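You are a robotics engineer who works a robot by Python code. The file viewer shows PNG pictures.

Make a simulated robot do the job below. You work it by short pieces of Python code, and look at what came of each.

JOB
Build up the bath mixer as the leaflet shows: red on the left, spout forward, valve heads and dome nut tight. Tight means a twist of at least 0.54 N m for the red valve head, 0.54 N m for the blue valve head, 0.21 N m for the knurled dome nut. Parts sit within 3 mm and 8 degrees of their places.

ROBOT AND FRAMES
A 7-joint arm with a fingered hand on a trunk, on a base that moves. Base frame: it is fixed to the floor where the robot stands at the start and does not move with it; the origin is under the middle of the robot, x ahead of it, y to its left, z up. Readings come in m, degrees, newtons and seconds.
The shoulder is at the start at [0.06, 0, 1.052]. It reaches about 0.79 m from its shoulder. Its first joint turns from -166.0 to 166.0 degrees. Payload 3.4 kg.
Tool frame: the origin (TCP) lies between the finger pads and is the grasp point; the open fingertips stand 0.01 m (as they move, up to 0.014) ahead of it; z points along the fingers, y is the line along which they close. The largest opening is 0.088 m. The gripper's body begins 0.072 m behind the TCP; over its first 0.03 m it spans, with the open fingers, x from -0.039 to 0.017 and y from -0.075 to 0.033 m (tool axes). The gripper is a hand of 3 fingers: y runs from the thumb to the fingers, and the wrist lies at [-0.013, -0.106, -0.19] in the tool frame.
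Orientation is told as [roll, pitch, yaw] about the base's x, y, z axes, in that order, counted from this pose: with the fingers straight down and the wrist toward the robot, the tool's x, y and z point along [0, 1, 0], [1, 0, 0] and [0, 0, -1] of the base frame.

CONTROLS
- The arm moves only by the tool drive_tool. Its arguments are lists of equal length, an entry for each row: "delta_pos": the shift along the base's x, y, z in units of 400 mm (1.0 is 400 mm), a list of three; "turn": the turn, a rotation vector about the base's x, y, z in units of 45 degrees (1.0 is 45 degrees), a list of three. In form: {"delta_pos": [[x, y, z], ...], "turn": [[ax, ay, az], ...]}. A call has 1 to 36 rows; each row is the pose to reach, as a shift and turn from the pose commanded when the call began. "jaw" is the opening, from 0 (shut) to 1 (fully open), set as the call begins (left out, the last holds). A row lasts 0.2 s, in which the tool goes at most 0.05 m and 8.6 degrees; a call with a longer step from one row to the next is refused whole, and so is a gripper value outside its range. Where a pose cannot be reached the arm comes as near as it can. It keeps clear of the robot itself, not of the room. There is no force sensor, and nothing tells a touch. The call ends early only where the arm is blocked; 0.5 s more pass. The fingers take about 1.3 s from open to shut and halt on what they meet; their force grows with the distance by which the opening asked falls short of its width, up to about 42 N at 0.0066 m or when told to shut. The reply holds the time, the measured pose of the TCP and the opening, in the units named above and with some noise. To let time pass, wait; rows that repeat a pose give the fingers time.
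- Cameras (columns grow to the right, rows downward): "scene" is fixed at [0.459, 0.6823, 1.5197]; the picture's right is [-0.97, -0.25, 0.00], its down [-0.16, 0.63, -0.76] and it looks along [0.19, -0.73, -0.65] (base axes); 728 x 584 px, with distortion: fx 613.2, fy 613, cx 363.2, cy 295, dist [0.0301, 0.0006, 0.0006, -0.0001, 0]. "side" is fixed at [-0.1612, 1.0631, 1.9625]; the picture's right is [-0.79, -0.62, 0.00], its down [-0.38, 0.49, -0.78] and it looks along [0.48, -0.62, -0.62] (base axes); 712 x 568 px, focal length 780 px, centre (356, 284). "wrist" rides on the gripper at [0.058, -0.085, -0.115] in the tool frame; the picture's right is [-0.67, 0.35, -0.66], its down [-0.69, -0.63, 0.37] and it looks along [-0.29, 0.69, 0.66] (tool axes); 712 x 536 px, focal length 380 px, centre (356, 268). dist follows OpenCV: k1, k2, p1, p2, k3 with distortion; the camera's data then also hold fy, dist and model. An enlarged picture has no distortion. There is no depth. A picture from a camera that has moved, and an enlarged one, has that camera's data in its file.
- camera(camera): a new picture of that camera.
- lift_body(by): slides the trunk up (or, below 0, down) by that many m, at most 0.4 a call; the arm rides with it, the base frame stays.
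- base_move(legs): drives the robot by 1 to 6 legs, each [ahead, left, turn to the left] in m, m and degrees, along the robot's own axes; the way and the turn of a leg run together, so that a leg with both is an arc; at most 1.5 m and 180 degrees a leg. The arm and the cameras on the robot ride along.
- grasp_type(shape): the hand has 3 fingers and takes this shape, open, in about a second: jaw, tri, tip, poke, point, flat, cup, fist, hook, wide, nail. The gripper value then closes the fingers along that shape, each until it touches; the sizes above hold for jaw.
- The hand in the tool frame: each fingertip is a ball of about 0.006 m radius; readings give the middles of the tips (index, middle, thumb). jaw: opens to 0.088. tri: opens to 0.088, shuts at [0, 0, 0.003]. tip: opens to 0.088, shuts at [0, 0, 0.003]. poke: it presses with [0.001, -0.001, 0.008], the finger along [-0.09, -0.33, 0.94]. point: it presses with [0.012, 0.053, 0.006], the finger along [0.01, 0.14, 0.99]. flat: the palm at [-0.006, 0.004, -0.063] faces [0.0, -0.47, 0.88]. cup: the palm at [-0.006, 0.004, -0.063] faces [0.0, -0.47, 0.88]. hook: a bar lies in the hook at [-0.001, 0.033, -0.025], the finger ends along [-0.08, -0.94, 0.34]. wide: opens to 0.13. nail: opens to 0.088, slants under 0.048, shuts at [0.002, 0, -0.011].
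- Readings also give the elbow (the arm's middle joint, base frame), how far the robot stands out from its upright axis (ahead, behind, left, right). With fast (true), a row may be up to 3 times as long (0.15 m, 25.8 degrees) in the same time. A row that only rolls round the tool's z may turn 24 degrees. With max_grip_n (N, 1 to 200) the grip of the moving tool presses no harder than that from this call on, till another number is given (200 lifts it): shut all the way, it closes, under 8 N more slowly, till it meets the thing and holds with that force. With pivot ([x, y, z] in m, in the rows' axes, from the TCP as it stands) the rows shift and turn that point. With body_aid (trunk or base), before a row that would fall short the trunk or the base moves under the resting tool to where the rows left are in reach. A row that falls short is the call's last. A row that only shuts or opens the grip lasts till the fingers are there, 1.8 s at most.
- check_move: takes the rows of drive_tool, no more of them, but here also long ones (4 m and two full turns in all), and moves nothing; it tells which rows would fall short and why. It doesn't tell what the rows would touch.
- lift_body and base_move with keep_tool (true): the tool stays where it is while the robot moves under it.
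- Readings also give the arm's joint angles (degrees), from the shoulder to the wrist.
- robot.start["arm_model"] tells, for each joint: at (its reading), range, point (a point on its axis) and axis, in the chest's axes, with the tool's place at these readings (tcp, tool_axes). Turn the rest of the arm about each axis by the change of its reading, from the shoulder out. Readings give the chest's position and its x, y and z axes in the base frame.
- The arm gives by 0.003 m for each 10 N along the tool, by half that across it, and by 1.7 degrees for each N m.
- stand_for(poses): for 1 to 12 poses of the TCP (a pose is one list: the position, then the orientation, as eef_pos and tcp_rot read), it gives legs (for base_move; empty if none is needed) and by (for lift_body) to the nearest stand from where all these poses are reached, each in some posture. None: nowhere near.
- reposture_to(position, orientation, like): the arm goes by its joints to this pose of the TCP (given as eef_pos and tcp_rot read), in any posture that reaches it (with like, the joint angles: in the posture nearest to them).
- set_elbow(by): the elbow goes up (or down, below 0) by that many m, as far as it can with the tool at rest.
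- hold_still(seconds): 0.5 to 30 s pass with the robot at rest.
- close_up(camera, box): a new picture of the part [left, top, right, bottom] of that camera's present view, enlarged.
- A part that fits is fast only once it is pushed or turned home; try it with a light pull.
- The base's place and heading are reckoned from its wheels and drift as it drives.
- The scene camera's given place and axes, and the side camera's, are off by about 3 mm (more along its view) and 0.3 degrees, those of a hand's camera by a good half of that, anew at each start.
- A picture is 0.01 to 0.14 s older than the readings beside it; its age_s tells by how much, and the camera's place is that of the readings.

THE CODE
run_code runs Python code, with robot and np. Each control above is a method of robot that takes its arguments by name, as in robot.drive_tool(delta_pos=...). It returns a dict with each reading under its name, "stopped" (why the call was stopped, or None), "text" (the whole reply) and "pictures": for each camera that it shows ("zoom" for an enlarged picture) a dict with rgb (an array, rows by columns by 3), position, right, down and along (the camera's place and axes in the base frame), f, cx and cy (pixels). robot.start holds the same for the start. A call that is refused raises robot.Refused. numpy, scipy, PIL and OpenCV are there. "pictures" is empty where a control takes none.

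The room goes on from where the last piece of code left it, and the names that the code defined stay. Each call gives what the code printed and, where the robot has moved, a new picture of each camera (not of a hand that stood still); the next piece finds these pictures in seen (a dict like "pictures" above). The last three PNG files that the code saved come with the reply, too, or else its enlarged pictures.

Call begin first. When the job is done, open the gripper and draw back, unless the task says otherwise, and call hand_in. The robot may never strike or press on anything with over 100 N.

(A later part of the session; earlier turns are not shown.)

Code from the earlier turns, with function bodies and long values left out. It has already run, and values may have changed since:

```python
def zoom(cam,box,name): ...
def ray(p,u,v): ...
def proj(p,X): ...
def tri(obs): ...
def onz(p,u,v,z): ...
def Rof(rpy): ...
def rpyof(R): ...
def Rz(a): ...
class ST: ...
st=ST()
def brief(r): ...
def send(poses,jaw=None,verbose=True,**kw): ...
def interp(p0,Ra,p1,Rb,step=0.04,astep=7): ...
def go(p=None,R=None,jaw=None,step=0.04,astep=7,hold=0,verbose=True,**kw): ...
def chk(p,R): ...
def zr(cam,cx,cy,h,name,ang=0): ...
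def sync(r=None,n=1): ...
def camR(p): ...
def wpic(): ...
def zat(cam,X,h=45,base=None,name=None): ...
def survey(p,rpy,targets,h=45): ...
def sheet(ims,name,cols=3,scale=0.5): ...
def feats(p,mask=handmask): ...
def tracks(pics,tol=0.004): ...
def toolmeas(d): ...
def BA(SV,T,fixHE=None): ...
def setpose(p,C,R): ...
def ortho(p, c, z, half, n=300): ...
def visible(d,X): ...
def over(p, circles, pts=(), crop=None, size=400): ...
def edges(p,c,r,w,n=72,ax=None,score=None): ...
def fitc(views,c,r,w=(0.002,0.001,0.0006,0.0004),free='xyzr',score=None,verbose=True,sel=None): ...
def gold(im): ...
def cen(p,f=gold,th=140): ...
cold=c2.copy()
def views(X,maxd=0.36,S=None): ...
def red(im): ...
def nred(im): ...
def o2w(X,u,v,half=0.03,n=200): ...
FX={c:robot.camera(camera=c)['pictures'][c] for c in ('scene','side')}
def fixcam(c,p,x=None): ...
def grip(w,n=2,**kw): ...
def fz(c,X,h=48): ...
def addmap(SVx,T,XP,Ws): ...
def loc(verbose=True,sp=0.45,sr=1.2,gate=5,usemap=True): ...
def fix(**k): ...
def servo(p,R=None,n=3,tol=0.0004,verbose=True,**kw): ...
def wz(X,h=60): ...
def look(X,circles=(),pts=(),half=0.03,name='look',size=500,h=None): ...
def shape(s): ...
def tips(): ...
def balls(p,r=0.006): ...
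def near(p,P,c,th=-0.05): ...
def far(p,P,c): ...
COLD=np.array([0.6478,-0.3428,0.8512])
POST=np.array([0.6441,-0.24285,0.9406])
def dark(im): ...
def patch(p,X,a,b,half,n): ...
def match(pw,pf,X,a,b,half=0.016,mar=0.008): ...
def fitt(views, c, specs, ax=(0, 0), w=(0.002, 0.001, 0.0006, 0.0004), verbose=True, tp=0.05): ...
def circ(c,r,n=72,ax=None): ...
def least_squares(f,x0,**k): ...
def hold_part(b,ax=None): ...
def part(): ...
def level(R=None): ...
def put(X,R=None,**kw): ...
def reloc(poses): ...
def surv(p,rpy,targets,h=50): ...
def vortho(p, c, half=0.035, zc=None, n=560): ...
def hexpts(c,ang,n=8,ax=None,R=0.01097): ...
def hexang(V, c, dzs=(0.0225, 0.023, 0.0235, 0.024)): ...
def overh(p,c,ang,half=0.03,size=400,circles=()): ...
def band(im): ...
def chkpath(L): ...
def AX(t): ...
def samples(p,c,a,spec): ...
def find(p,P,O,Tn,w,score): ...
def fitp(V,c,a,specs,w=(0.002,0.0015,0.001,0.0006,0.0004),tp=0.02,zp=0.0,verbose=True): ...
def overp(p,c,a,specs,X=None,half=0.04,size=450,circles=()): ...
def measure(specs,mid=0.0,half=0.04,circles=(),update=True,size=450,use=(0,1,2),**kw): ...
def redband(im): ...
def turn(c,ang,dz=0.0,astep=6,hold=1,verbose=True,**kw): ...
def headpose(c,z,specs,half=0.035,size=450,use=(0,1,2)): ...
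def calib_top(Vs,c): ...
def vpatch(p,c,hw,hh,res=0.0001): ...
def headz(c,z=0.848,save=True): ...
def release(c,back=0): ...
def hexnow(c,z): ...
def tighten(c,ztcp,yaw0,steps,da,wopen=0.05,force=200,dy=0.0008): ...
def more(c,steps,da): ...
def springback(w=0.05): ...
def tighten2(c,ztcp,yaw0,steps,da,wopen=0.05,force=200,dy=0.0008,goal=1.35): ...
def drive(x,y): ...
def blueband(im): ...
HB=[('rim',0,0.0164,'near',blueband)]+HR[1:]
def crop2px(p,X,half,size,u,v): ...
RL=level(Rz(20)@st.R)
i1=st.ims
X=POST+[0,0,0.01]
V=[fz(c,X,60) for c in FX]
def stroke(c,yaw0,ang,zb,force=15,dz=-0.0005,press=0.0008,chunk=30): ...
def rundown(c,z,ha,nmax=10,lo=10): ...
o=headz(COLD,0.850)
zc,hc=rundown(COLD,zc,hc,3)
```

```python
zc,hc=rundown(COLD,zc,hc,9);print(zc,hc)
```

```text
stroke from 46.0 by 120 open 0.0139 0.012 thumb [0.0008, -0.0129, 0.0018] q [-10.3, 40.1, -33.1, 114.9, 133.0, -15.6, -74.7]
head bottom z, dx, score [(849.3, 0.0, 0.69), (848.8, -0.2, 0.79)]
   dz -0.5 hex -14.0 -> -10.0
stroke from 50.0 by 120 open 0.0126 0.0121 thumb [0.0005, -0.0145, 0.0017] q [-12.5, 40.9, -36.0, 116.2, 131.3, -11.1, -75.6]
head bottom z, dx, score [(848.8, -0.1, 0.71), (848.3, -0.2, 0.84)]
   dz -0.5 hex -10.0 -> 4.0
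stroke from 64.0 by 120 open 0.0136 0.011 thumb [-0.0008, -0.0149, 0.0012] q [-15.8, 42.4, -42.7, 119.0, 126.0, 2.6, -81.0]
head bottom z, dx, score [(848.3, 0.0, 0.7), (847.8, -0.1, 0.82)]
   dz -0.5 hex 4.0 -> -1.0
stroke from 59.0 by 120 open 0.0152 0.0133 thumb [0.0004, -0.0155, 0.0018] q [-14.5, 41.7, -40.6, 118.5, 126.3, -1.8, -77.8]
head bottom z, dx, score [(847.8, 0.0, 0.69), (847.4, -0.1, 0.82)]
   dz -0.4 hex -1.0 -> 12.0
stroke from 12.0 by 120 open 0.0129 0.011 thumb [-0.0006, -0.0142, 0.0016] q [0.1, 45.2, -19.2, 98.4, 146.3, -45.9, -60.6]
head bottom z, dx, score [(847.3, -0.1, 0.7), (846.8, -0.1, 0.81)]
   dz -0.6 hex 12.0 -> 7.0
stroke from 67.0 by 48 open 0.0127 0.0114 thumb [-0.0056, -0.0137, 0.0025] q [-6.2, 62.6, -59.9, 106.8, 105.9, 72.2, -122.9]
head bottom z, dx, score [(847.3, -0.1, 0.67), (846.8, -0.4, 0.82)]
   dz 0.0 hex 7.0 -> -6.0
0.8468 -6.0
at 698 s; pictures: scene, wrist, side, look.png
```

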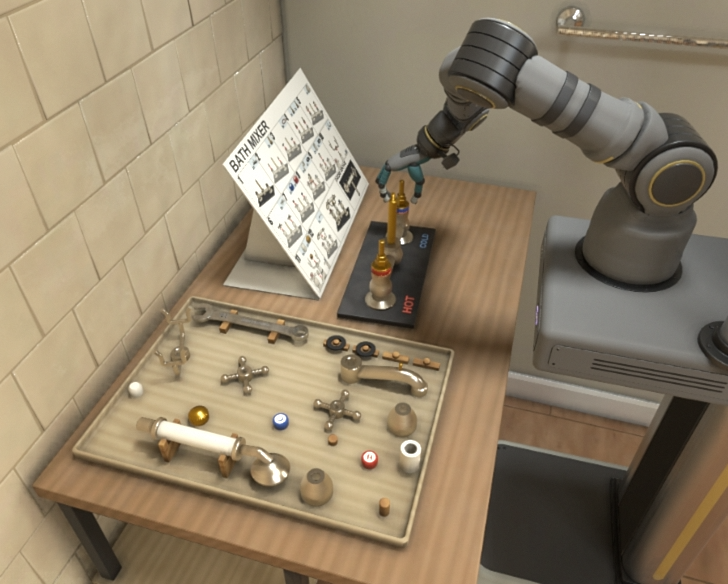

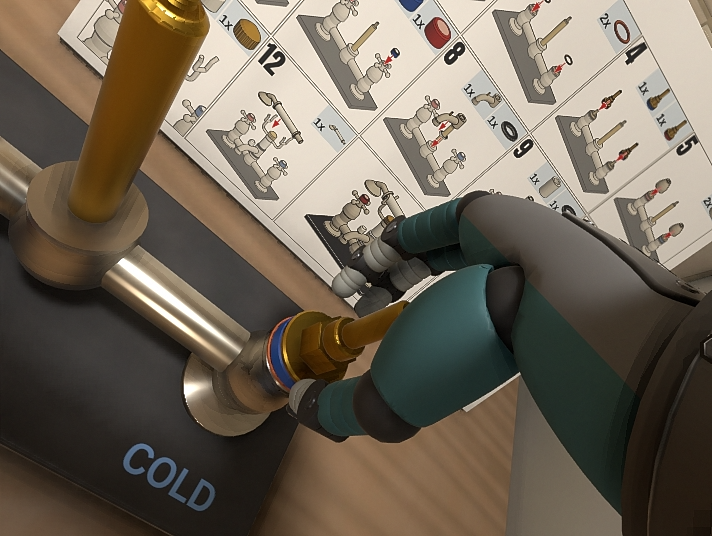

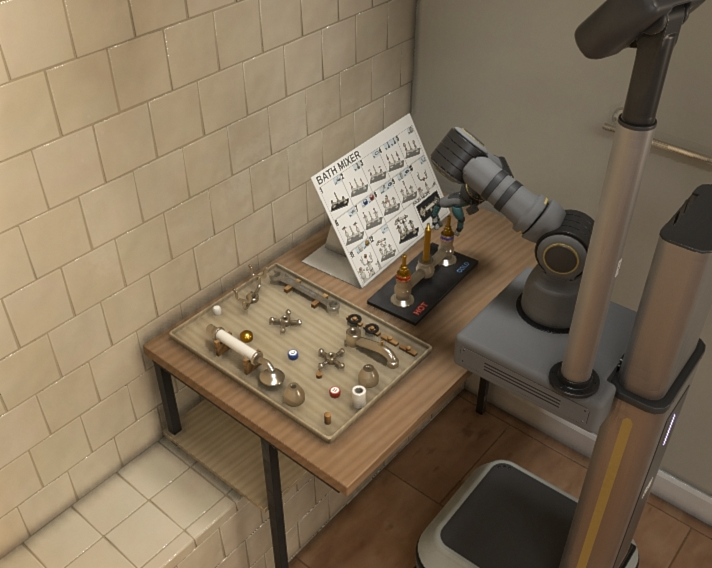

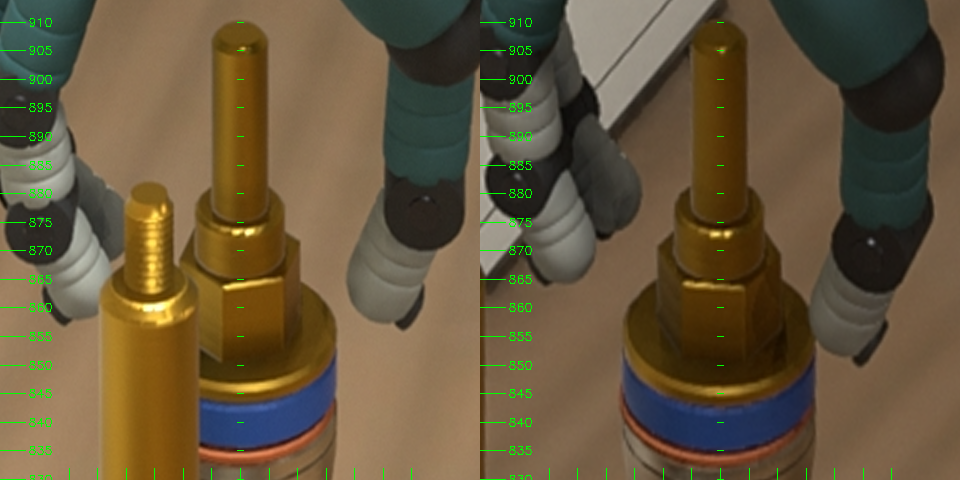

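```python
go(st.p+[0,0,0.12],step=0.015,verbose=False);go([0.62,-0.15,1.02],[0,0,0],verbose=False);go([0.66,-0.02,1.0],[0,0,0],verbose=False)
drive(0.25,-0.05)
reloc([([0.72,-0.10,0.99],[0,0,-10]),([0.72,-0.06,0.98],[0,0,-30])])
SB=[]
TG=dict(ring=[0.745,-0.027,0.778],opn=[0.925,-0.02,0.778])
for p,rpy in [([0.77,-0.04,0.90],[0,0,-20]),([0.78,-0.04,0.88],[0,0,-70]),([0.84,-0.03,0.92],[0,0,-60])]:
    surv(p,rpy,TG,h=55)
Fs={k:[fz(c,X) for c in FX] for k,X in TG.items()}
ims=[]
for k,X in TG.items():
    L=[d['Z'][k] for d in SB if k in d['Z']]+Fs[k][:1];ims+=[ortho(p,X,X[2],0.03,400) for p in L]+[np.zeros((400,400,3),np.uint8)]*(4-len(L))
sheet(ims,'look',4,1)
```

```text
t=705.1 pos=[0.7094 0.0465 1.0008] rot=[-0.3 -0.1  0. ] open=0.0403 stop=None q=[-94.2, 62.8, -96.4, 128.5, 90.5, 48.7, -45.4] [0.2525, -0.0534, 0.0]
loc n 101 corr [ 0.5  0.4 -0.6] p [719.5 -99.7 987.8] rpy [  0.18  -0.05 -10.05] err [-0.5  0.3 -2.2]
loc n 77 corr [ 0.7 -0.8 -0.3] p [718.6 -59.3 979.8] rpy [  0.23   0.05 -30.11] err [-1.4  0.7 -0.2]
[[-0.0315 -0.1345 -0.0953]
 [ 0.2635  0.0472 -0.0393]]
[[-0.5968 -0.3059 -0.1504]
 [-0.4529 -1.4902  0.1346]]
loc n 70 corr [ 0.  -0.3 -0.2] p [718.5 -59.  979.4] rpy [  0.13  -0.03 -30.13] err [-1.5  1.  -0.6]
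[-68.7, 71.8, -76.2, 116.8, 102.7, 37.9, -38.6] [0.433, 0.1631, 1.1924]
[-67.1, 91.4, -83.7, 95.0, 63.5, 57.7, 51.4] [0.4461, 0.1698, 1.1066]
[-58.1, 86.8, -86.9, 81.7, 61.8, 58.6, 44.1] [0.4773, 0.1455, 1.1227]
at 713 s; pictures: scene, wrist, side, look.png
```

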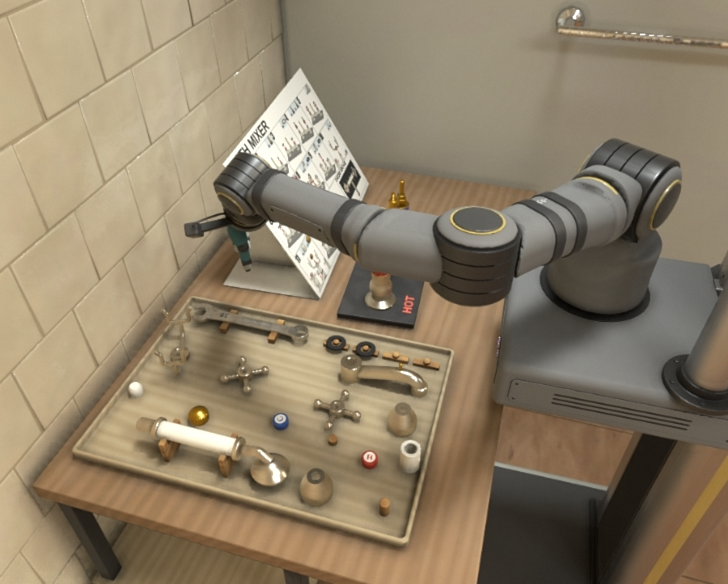

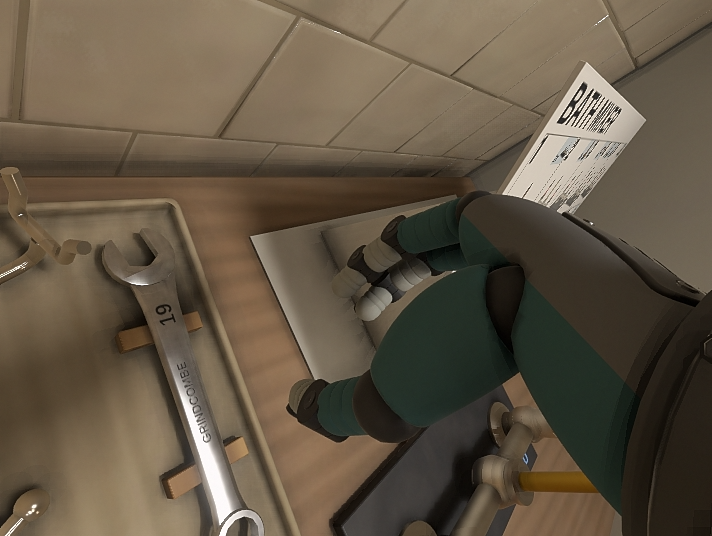

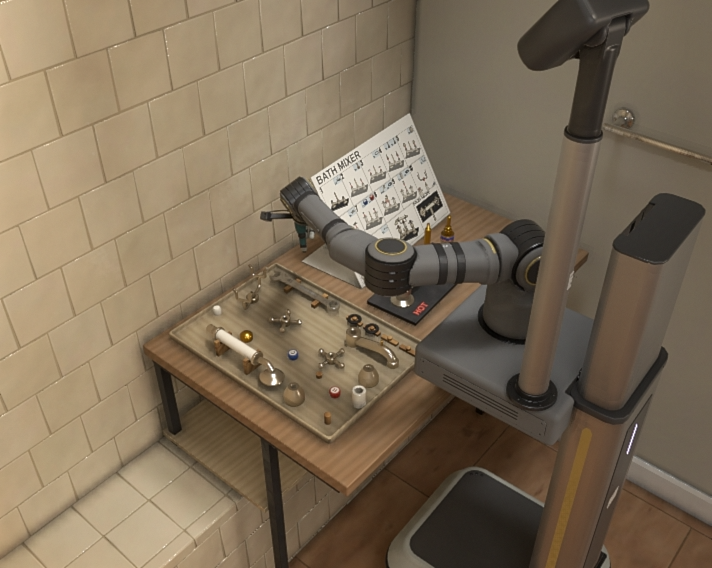

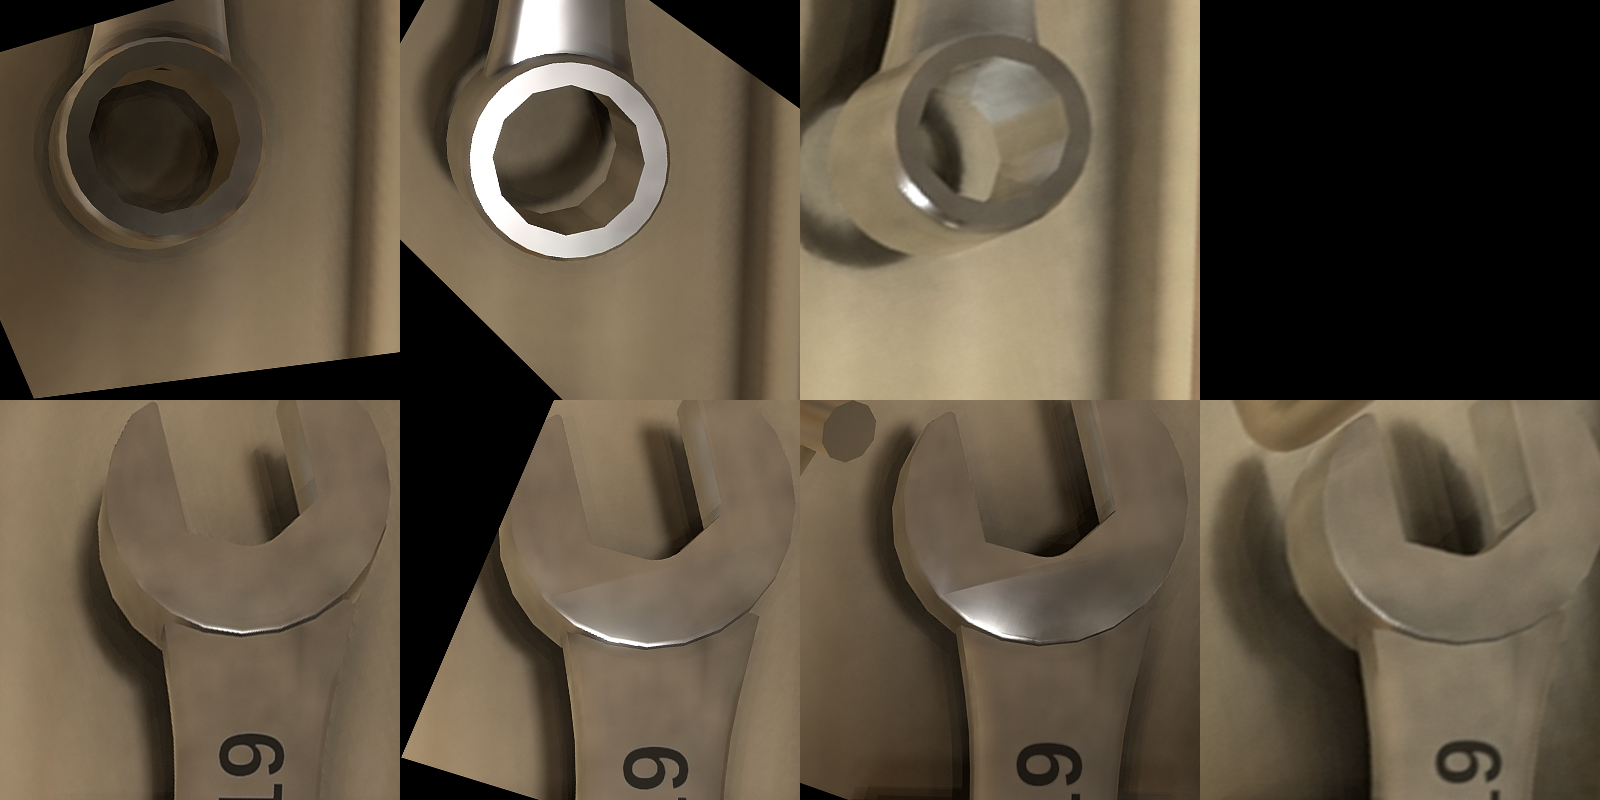

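```python
Vo=[d['Z']['opn'] for d in SB]+Fs['opn'][:1];X=TG['opn']
def o2px(p,X,u,v,half=0.03,n=400): return (p,*proj(p,o2w(X,u,v,half,n)))
cl,e=tri([o2px(Vo[1],X,192,141),o2px(Vo[2],X,185,141),o2px(Vo[3],X,205,141)]);print(cl,e)
cr_,e=tri([o2px(Vo[0],X,316,98),o2px(Vo[1],X,321,110),o2px(Vo[2],X,315,110),o2px(Vo[3],X,336,109)]);print(cr_,e)
tl,e=tri([o2px(Vo[0],X,156,3),o2px(Vo[1],X,160,16),o2px(Vo[2],X,156,14),o2px(Vo[3],X,176,14)]);print(tl,e)
print(np.linalg.norm(cl-cr_),np.degrees(np.arctan2(*(tl-cl)[1::-1])))
Vg=[d['Z']['ring'] for d in SB if 'ring' in d['Z']]+Fs['ring']
rg,rr=fitc(Vg,[0.752,-0.0225,0.782],0.0147,w=(0.002,0.001,0.0005))
Xh=np.array([0.845,-0.025,0.781])
Wh=wz(Xh,140)
sheet([ortho(p,[0.85,-0.025],0.7805,0.12,800) for p in (Wh,fz('scene',Xh,80))],'look',2,1)
```

```text
[ 0.9321 -0.0174  0.7813] [0.0004, 0.0009, 0.0005]
[ 0.9363 -0.0362  0.782 ] [0.0001, 0.0005, 0.0009, 0.0005]
[ 0.9506 -0.0127  0.7817] [0.0001, 0.0006, 0.0008, 0.0004]
0.019315106359298107 14.21436540451194
fit [752.79 -19.82 784.71  14.32] n 288 med 0.102
at 713 s; pictures: look.png
```

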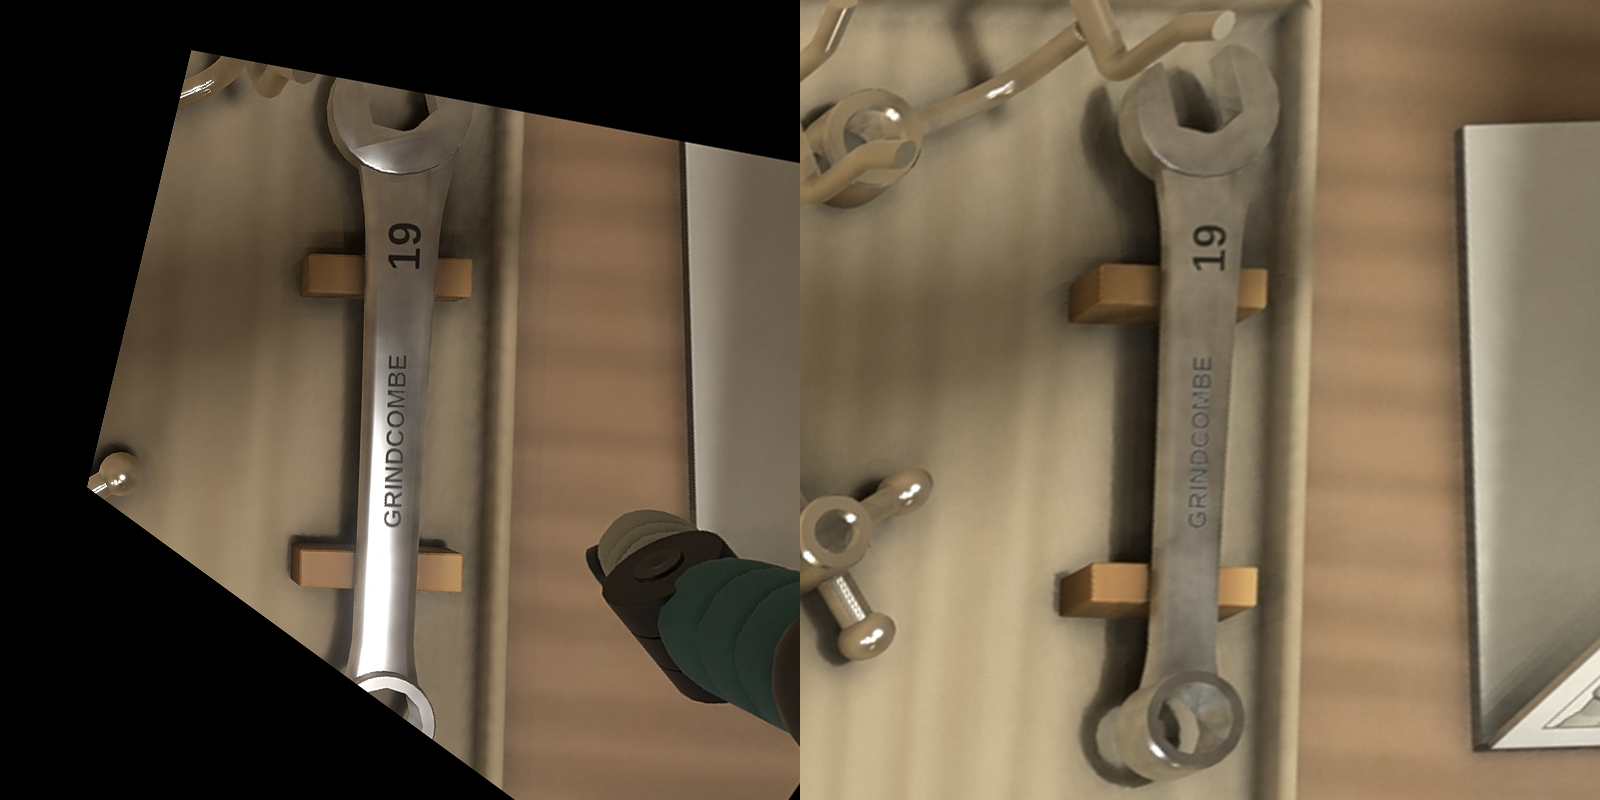

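```python
SPC=np.array([0.9395,-0.0255,0.7776]);SPA=-1.75;SPG=SPC+np.array([np.cos(np.radians(SPA)),np.sin(np.radians(SPA)),0])*-0.086
go([0.78,0.0,0.98],[0,0,-45],verbose=False)
r=robot.set_elbow(by=0.2);st.last=r;print(r['elbow'],r['joint angles']);fix(verbose=False)
go([0.72,-0.02,0.99],[0,0,-45],verbose=False)
drive(0.32,0.02)
reloc([([0.76,-0.04,0.98],[0,0,-45]),([0.74,-0.06,0.99],[0,0,-35])])
grip(0.029);Rg=Rof([0,0,SPA-90])
print(chkpath([([SPG[0],SPG[1],0.88],Rg),([SPG[0],SPG[1],0.78],Rg)]))
go([SPG[0],SPG[1],0.88],Rg);print(st.last['elbow'])
servo([SPG[0],SPG[1],0.80],Rg,n=2,step=0.015)
V=look(SPG,name=None,half=0.04);sheet([over(p,balls(p),[SPG+[0,0,0.0028],SPG+[0,0.008,0],SPG-[0,0.008,0]],crop=(SPG+[0,0,0.01],0.04),size=450) for p in V],'look',3,1)
```

```text
[0.4343, 0.0187, 1.3366] [-37.1, 25.7, -23.0, 104.3, -37.1, 39.5, 88.9]
t=719.1 pos=[0.789  0.0571 0.9916] rot=[ -0.2   0.  -44.6] open=0.0403 stop=None q=[-42.4, 12.6, -26.5, 119.7, -44.9, 39.3, 95.1] [0.3176, 0.0176, -0.1]
loc n 25 corr [1.5 1.3 1.3] p [760.4 -44.  979.5] rpy [  0.24   0.43 -45.37] err [ 0.4 -4.  -0.5]
loc n 71 corr [-0.3  0.1 -1.2] p [739.9 -63.4 988.6] rpy [  0.18  -0.07 -35.26] err [-0.1 -3.4 -1.4]
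[[ 0.3367 -0.0114 -0.3151]
 [ 0.1801 -0.1103 -0.0377]]
[[ 1.0314  1.8466  1.3061]
 [-0.6684  0.6015 -1.2466]]
loc n 54 corr [-0.5 -0.3 -1. ] p [740.3 -63.  988.9] rpy [  0.07  -0.   -35.39] err [ 0.3 -3.  -1.1]
(5, 'every row is in reach')
t=724.9 pos=[ 0.8533 -0.0204  0.8802] rot=[ -0.3  -0.2 -91.7] open=0.0309 stop=None q=[-25.2, 51.7, -23.9, 83.8, -21.4, 56.5, 113.6]
[0.5843, 0.102, 1.2452]
servo 1 [854.  -22.4 798.8] [  0.19   0.05 -91.67] open 0.0309 q [-24.3, 63.8, -23.1, 79.7, -20.2, 49.5, 118.2]
at 727 s; pictures: scene, wrist, side, look.png
```

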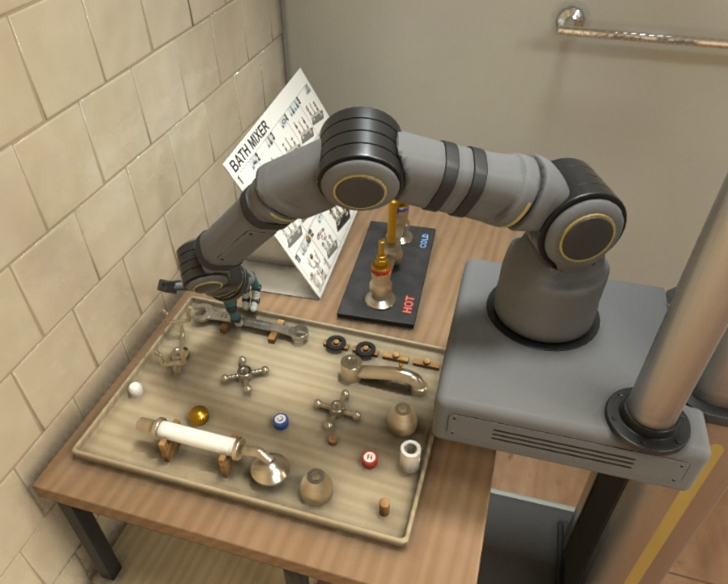

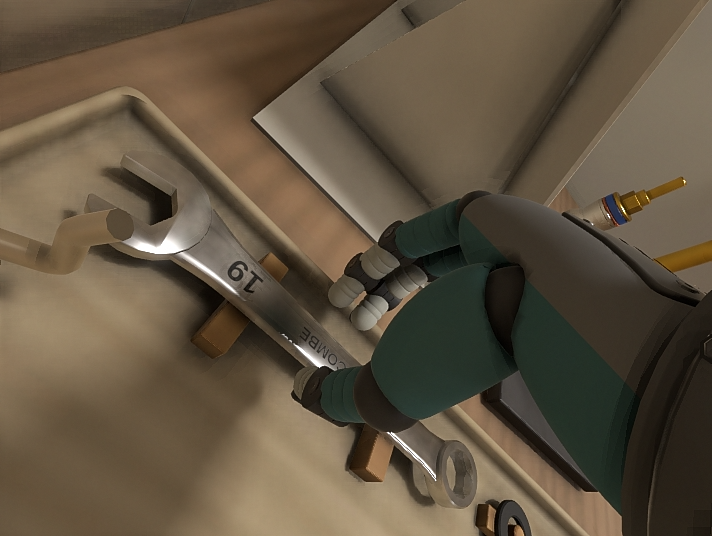

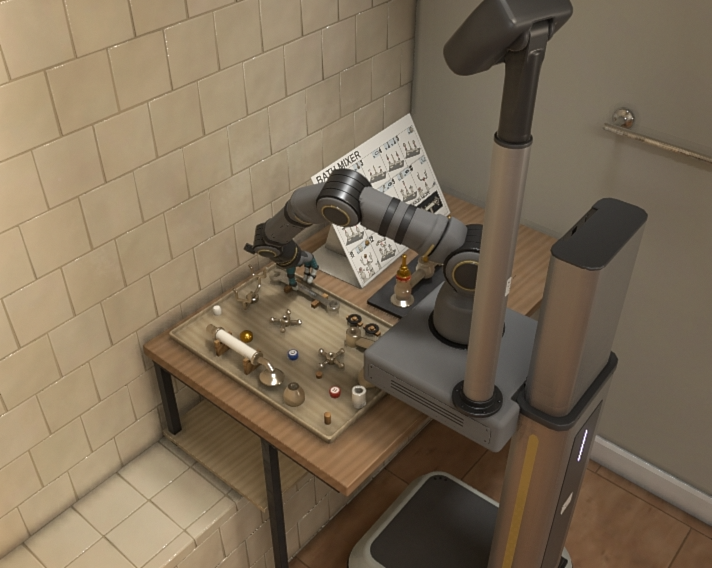

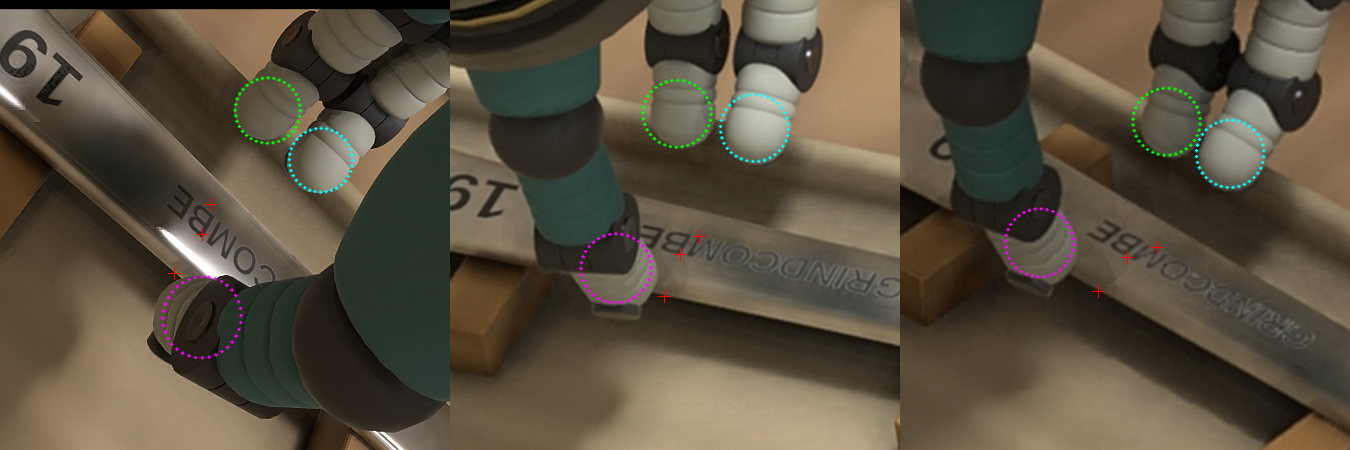

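```python
servo([SPG[0],SPG[1]-0.0007,0.7803],Rg,n=3,step=0.006,tol=0.0006)
r=grip(0.0,n=3,max_grip_n=20);print(r['opening'],r['fingertips']);loc()
p_grab=st.mp.copy();R_grab=st.mR.copy()
go(st.p+[0,0,0.012],step=0.003,hold=1,verbose=False);loc();print(st.last['opening'],st.last['fingertips'])
X=SPG+[0,0,0.012];V=[st.W,fz('scene',X,70),fz('side',X,55)]
sheet([over(p,[],[SPC+[0,0,0.016],rg+[0,0,0.012]],crop=(X,0.115),size=600) for p in V],'look',3,1)
```

```text
servo 2 [852.6 -23.9 779.8] [  0.25  -0.04 -91.76] open 0.0309 q [-24.1, 67.1, -22.9, 78.0, -19.8, 48.2, 119.3]
0.0047 [[0.0065, 0.0056, 0.002], [-0.0075, 0.0023, -0.0003], [0.0009, 0.0029, -0.002]]
loc n 1 corr [0. 0. 0.] p [852.8 -23.9 779.4] rpy [  0.25  -0.02 -91.75] err [ 0.1  0.  -0.4]
loc n 0 corr [0. 0. 0.] p [852.5 -24.2 790.4] rpy [  0.17   0.03 -91.75] err [-0.2 -0.2 -1.4]
0.0 [[0.0101, -0.0002, 0.0018], [-0.0076, -0.0047, -0.0005], [0.0025, 0.0058, -0.0017]]
at 734 s; pictures: scene, wrist, side, look.png
```

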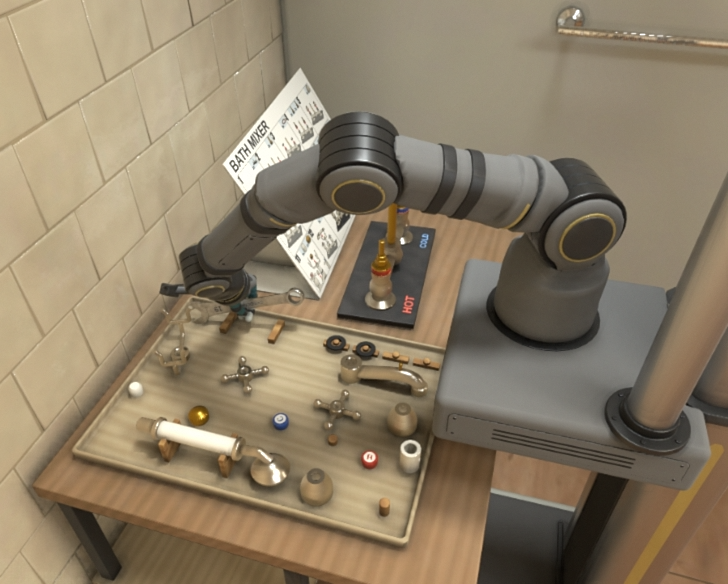

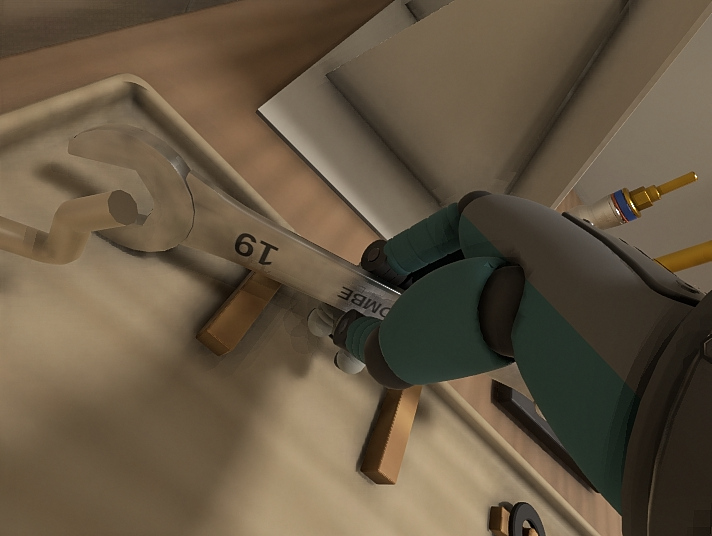

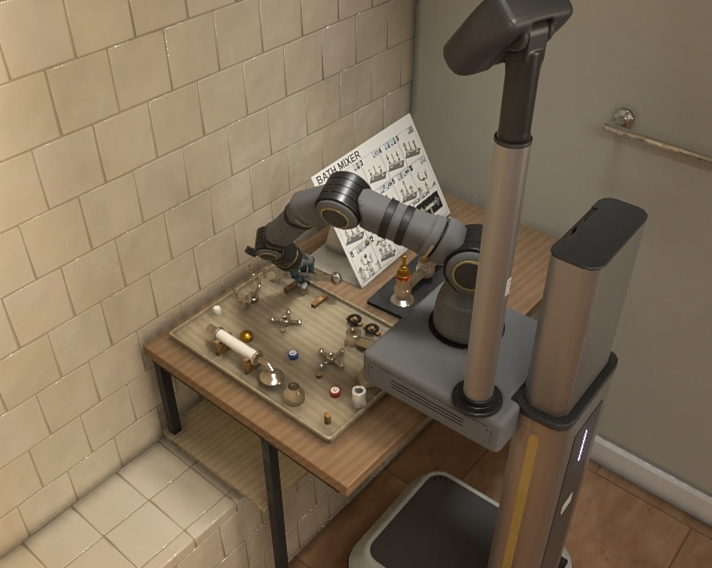

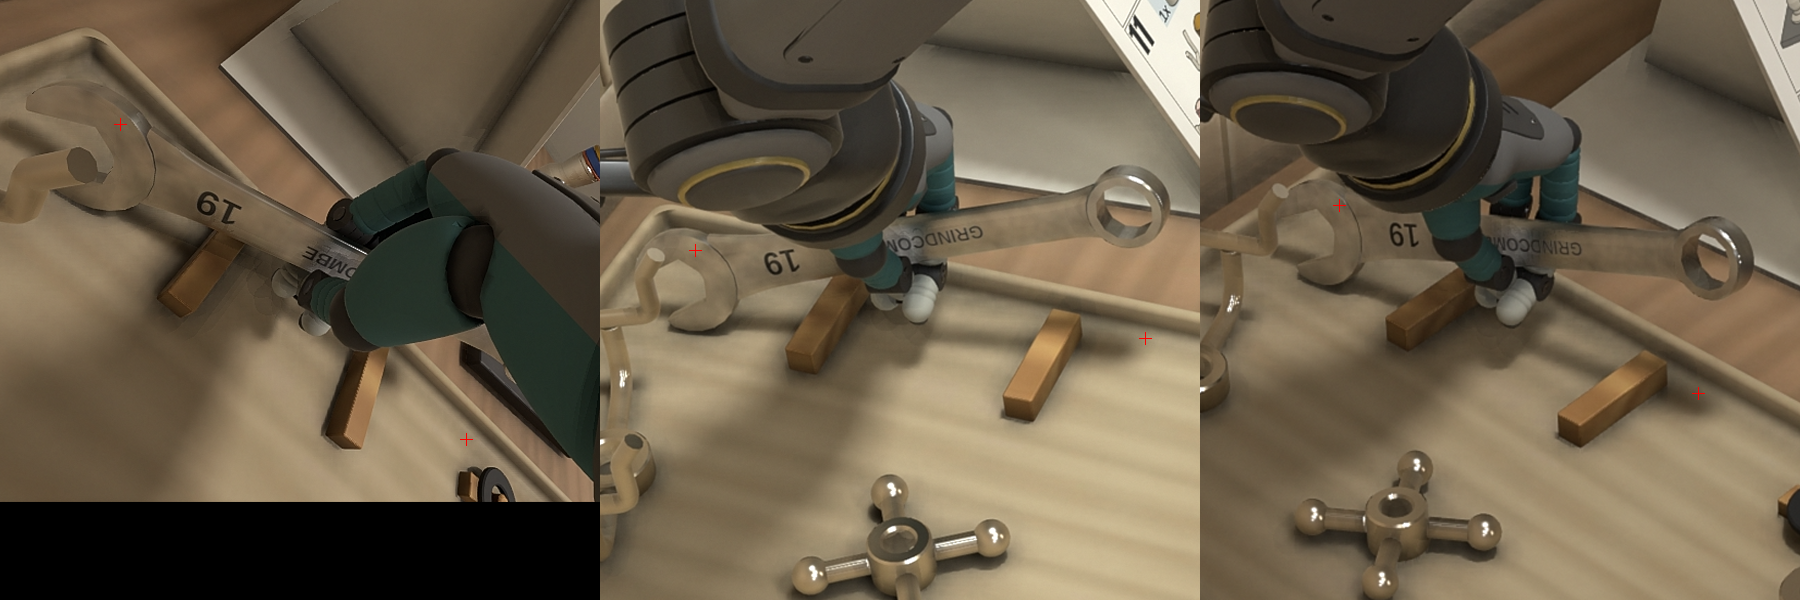

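```python
c2=lambda i,u,v:crop2px(V[i],X,0.115,600,u,v)
rg2,e=tri([c2(1,527,205),c2(2,515,258)]);print('ring',rg2,e)
n19,e=tri([c2(0,218,208),c2(1,182,262),c2(2,204,237)]);print('19',n19,e)
th,e=tri([c2(0,120,140),c2(1,108,277),c2(2,138,232)]);print('throat',th,e)
j1_,e=tri([c2(1,70,322),c2(2,98,272)]);print('near jaw tip',j1_,e)
d=th-rg2;print('yaw',np.degrees(np.arctan2(d[1],d[0])),'pitch',np.degrees(np.arcsin(d[2]/np.linalg.norm(d))),np.linalg.norm(d))
look(st.mp+[0,0,0.008],half=0.04,size=500)
```

```text
ring [ 0.7671 -0.0483  0.8356] [0.0002, 0.0002]
19 [ 0.9005 -0.0216  0.7993] [0.0004, 0.0003, 0.0007]
throat [ 0.9382 -0.0262  0.7811] [0.003, 0.002, 0.0025]
near jaw tip [ 0.9472 -0.0085  0.7677] [0.0008, 0.0008]
yaw 7.353635464067859 pitch -17.541747909425887 0.1810112677443776
at 734 s; pictures: look.png
```

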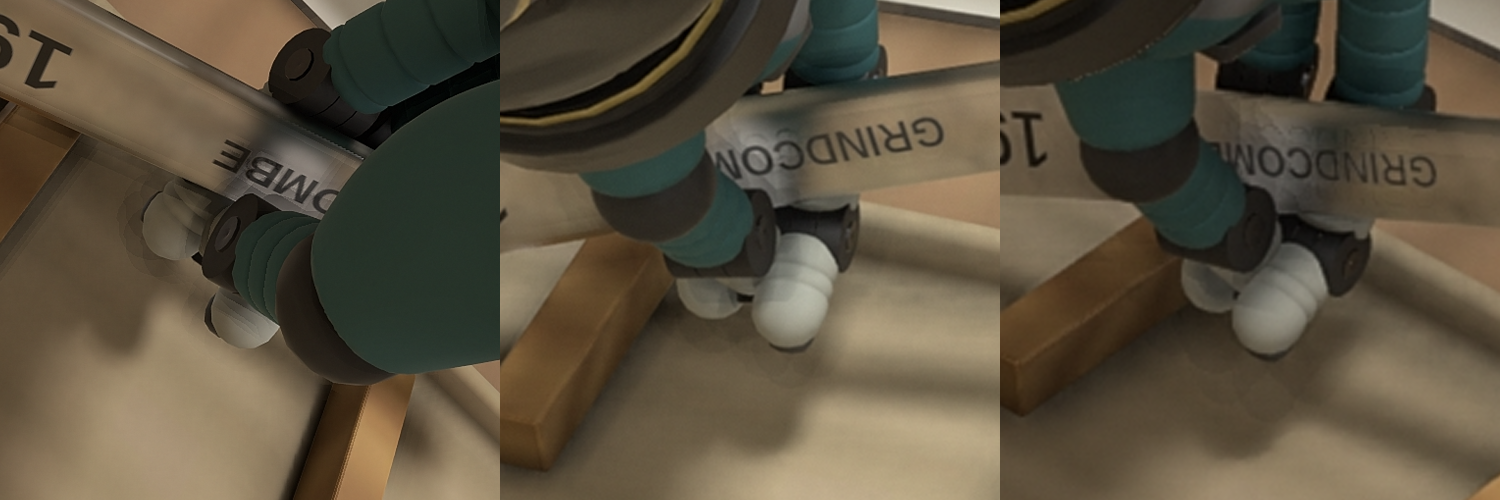

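```python
go(st.p+[0,0.003,-0.0135],step=0.003,hold=1);ims=[]
def snap(X=SPG,half=0.115,size=400): return over(fz('scene',X,70),[],crop=(X,half),size=size)
ims.append(snap())
for w in (0.004,0.008,0.012,0.016,0.021,0.028):
    r=grip(w,n=2,max_grip_n=6);print(w,r['opening'],r['fingertips']);ims.append(snap())
sheet(ims,'look',4,1)
```

```text
t=735.6 pos=[ 0.8522 -0.02    0.7778] rot=[  0.2   0.  -91.6] open=0.0 stop=None q=[-24.4, 67.4, -23.0, 77.8, -19.6, 48.3, 119.5]
0.004 0.0022 [[0.0061, 0.002, 0.0008], [-0.0089, -0.0049, -0.0027], [0.0001, 0.008, -0.004]]
0.008 0.0057 [[0.0065, 0.0034, 0.0007], [-0.0091, -0.0041, -0.0049], [0.0001, 0.008, -0.004]]
0.012 0.0122 [[0.0081, 0.0114, 0.0046], [-0.0069, 0.012, 0.0023], [-0.0001, -0.0146, 0.0027]]
0.016 0.0144 [[0.0082, 0.0144, 0.0035], [-0.0076, 0.0142, 0.0035], [0.0, -0.0144, 0.0034]]
0.021 0.0195 [[0.0073, 0.0171, 0.0036], [-0.0072, 0.0172, 0.0026], [0.0003, -0.0175, 0.0023]]
0.028 0.0246 [[0.0068, 0.0201, 0.0034], [-0.0075, 0.0197, 0.0042], [-0.0001, -0.0189, 0.0035]]
at 742 s; pictures: scene, wrist, side, look.png
```

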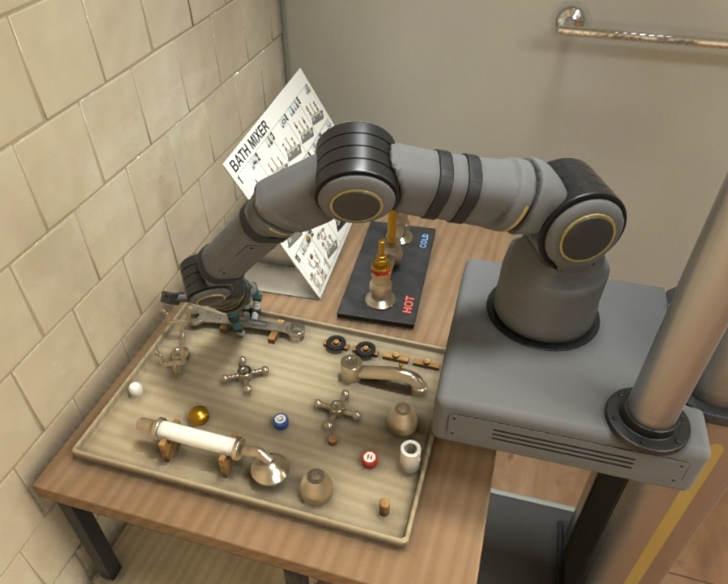

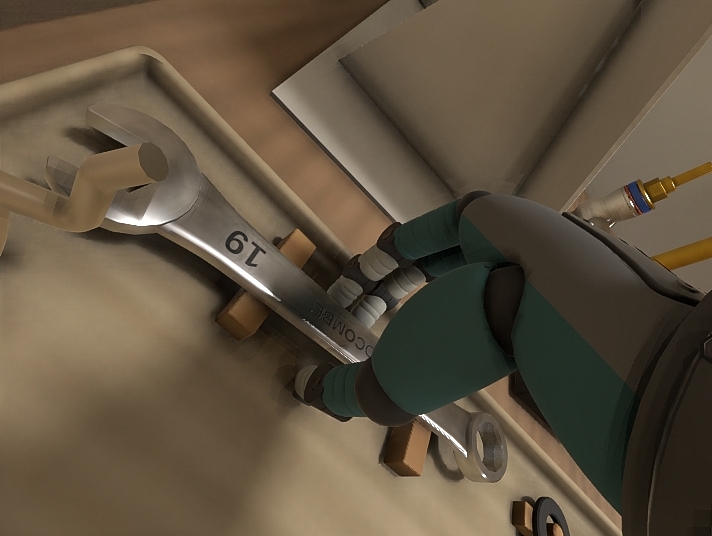

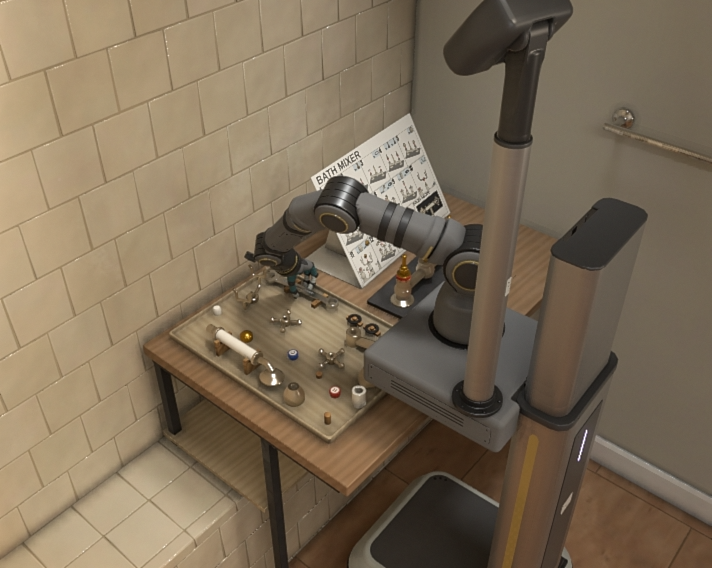

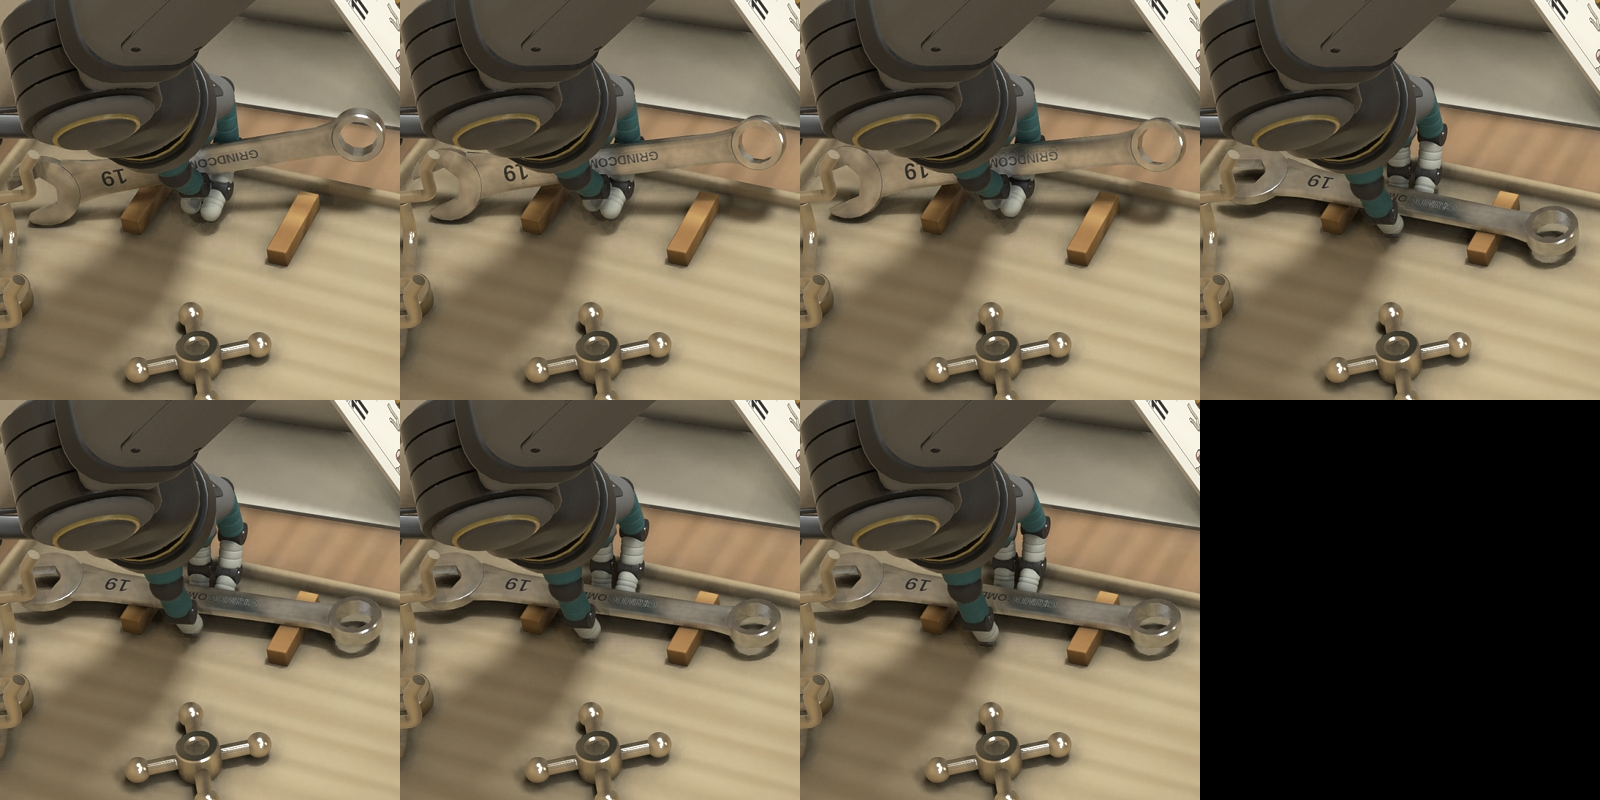

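```python
import inspect
print(st.p, rpyof(st.R))
print({k:v for k,v in st.last.items() if k not in('pictures','text')})
```

```text
[ 0.8526 -0.0209  0.7783] [  0.2474  -0.035  -91.7551]
{'stopped': None, 'time_s': 742.3, 'eef_pos': [0.8522, -0.0195, 0.7778], 'tcp_rot': [0.2, 0.0, -91.6], 'opening': 0.0246, 'shape': 'tri', 'fingertips': [[0.0068, 0.0201, 0.0034], [-0.0075, 0.0197, 0.0042], [-0.0001, -0.0189, 0.0035]], 'joint angles': [-24.4, 67.4, -23.0, 77.7, -19.6, 48.4, 119.5], 'elbow': [0.6149, 0.1086, 1.1838], "joints allow a turn about the tool's z of": [50.0, -210.0], 'trunk travel left (down, up)': [-0.584, 0.006], 'robot x, y, heading': [0.3175, 0.0176, -0.1], 'stands out': [0.613, 0.264, 0.247, 0.248], 'chest position': [0.3201, 0.0184, 1.1099], 'chest axes': [[1.0, -0.0008, -0.0001], [0.0008, 1.0, -0.0007], [0.0001, 0.0007, 1.0]]}
at 742 s; pictures: none, as the robot has not moved
```

```python
grip(0.04,3,max_grip_n=10)
go(st.p+[0,0,0.045],step=0.015,hold=1);loc()
c=np.array([0.85,-0.023,0.78])
W=st.W
Sc=fz('scene',c,100); Sd=fz('side',c,80)
ims=[ortho(p,c,0.7805,0.12,700) for p in (W,Sc)]
sheet(ims,'look',2,1)
from PIL import Image
Image.fromarray(W['rgb']).save('w.png')
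```

```text
t=744.8 pos=[ 0.8532 -0.0205  0.8229] rot=[  0.2   0.  -91.6] open=0.0382 stop=None q=[-25.4, 60.3, -24.1, 81.7, -19.9, 50.7, 116.9]
loc n 0 corr [0. 0. 0.] p [853.5 -21.7 822.6] rpy [  0.28  -0.   -91.77] err [ 0.8 -0.8 -0.7]
at 745 s; pictures: scene, wrist, side, look.png, w.png
```

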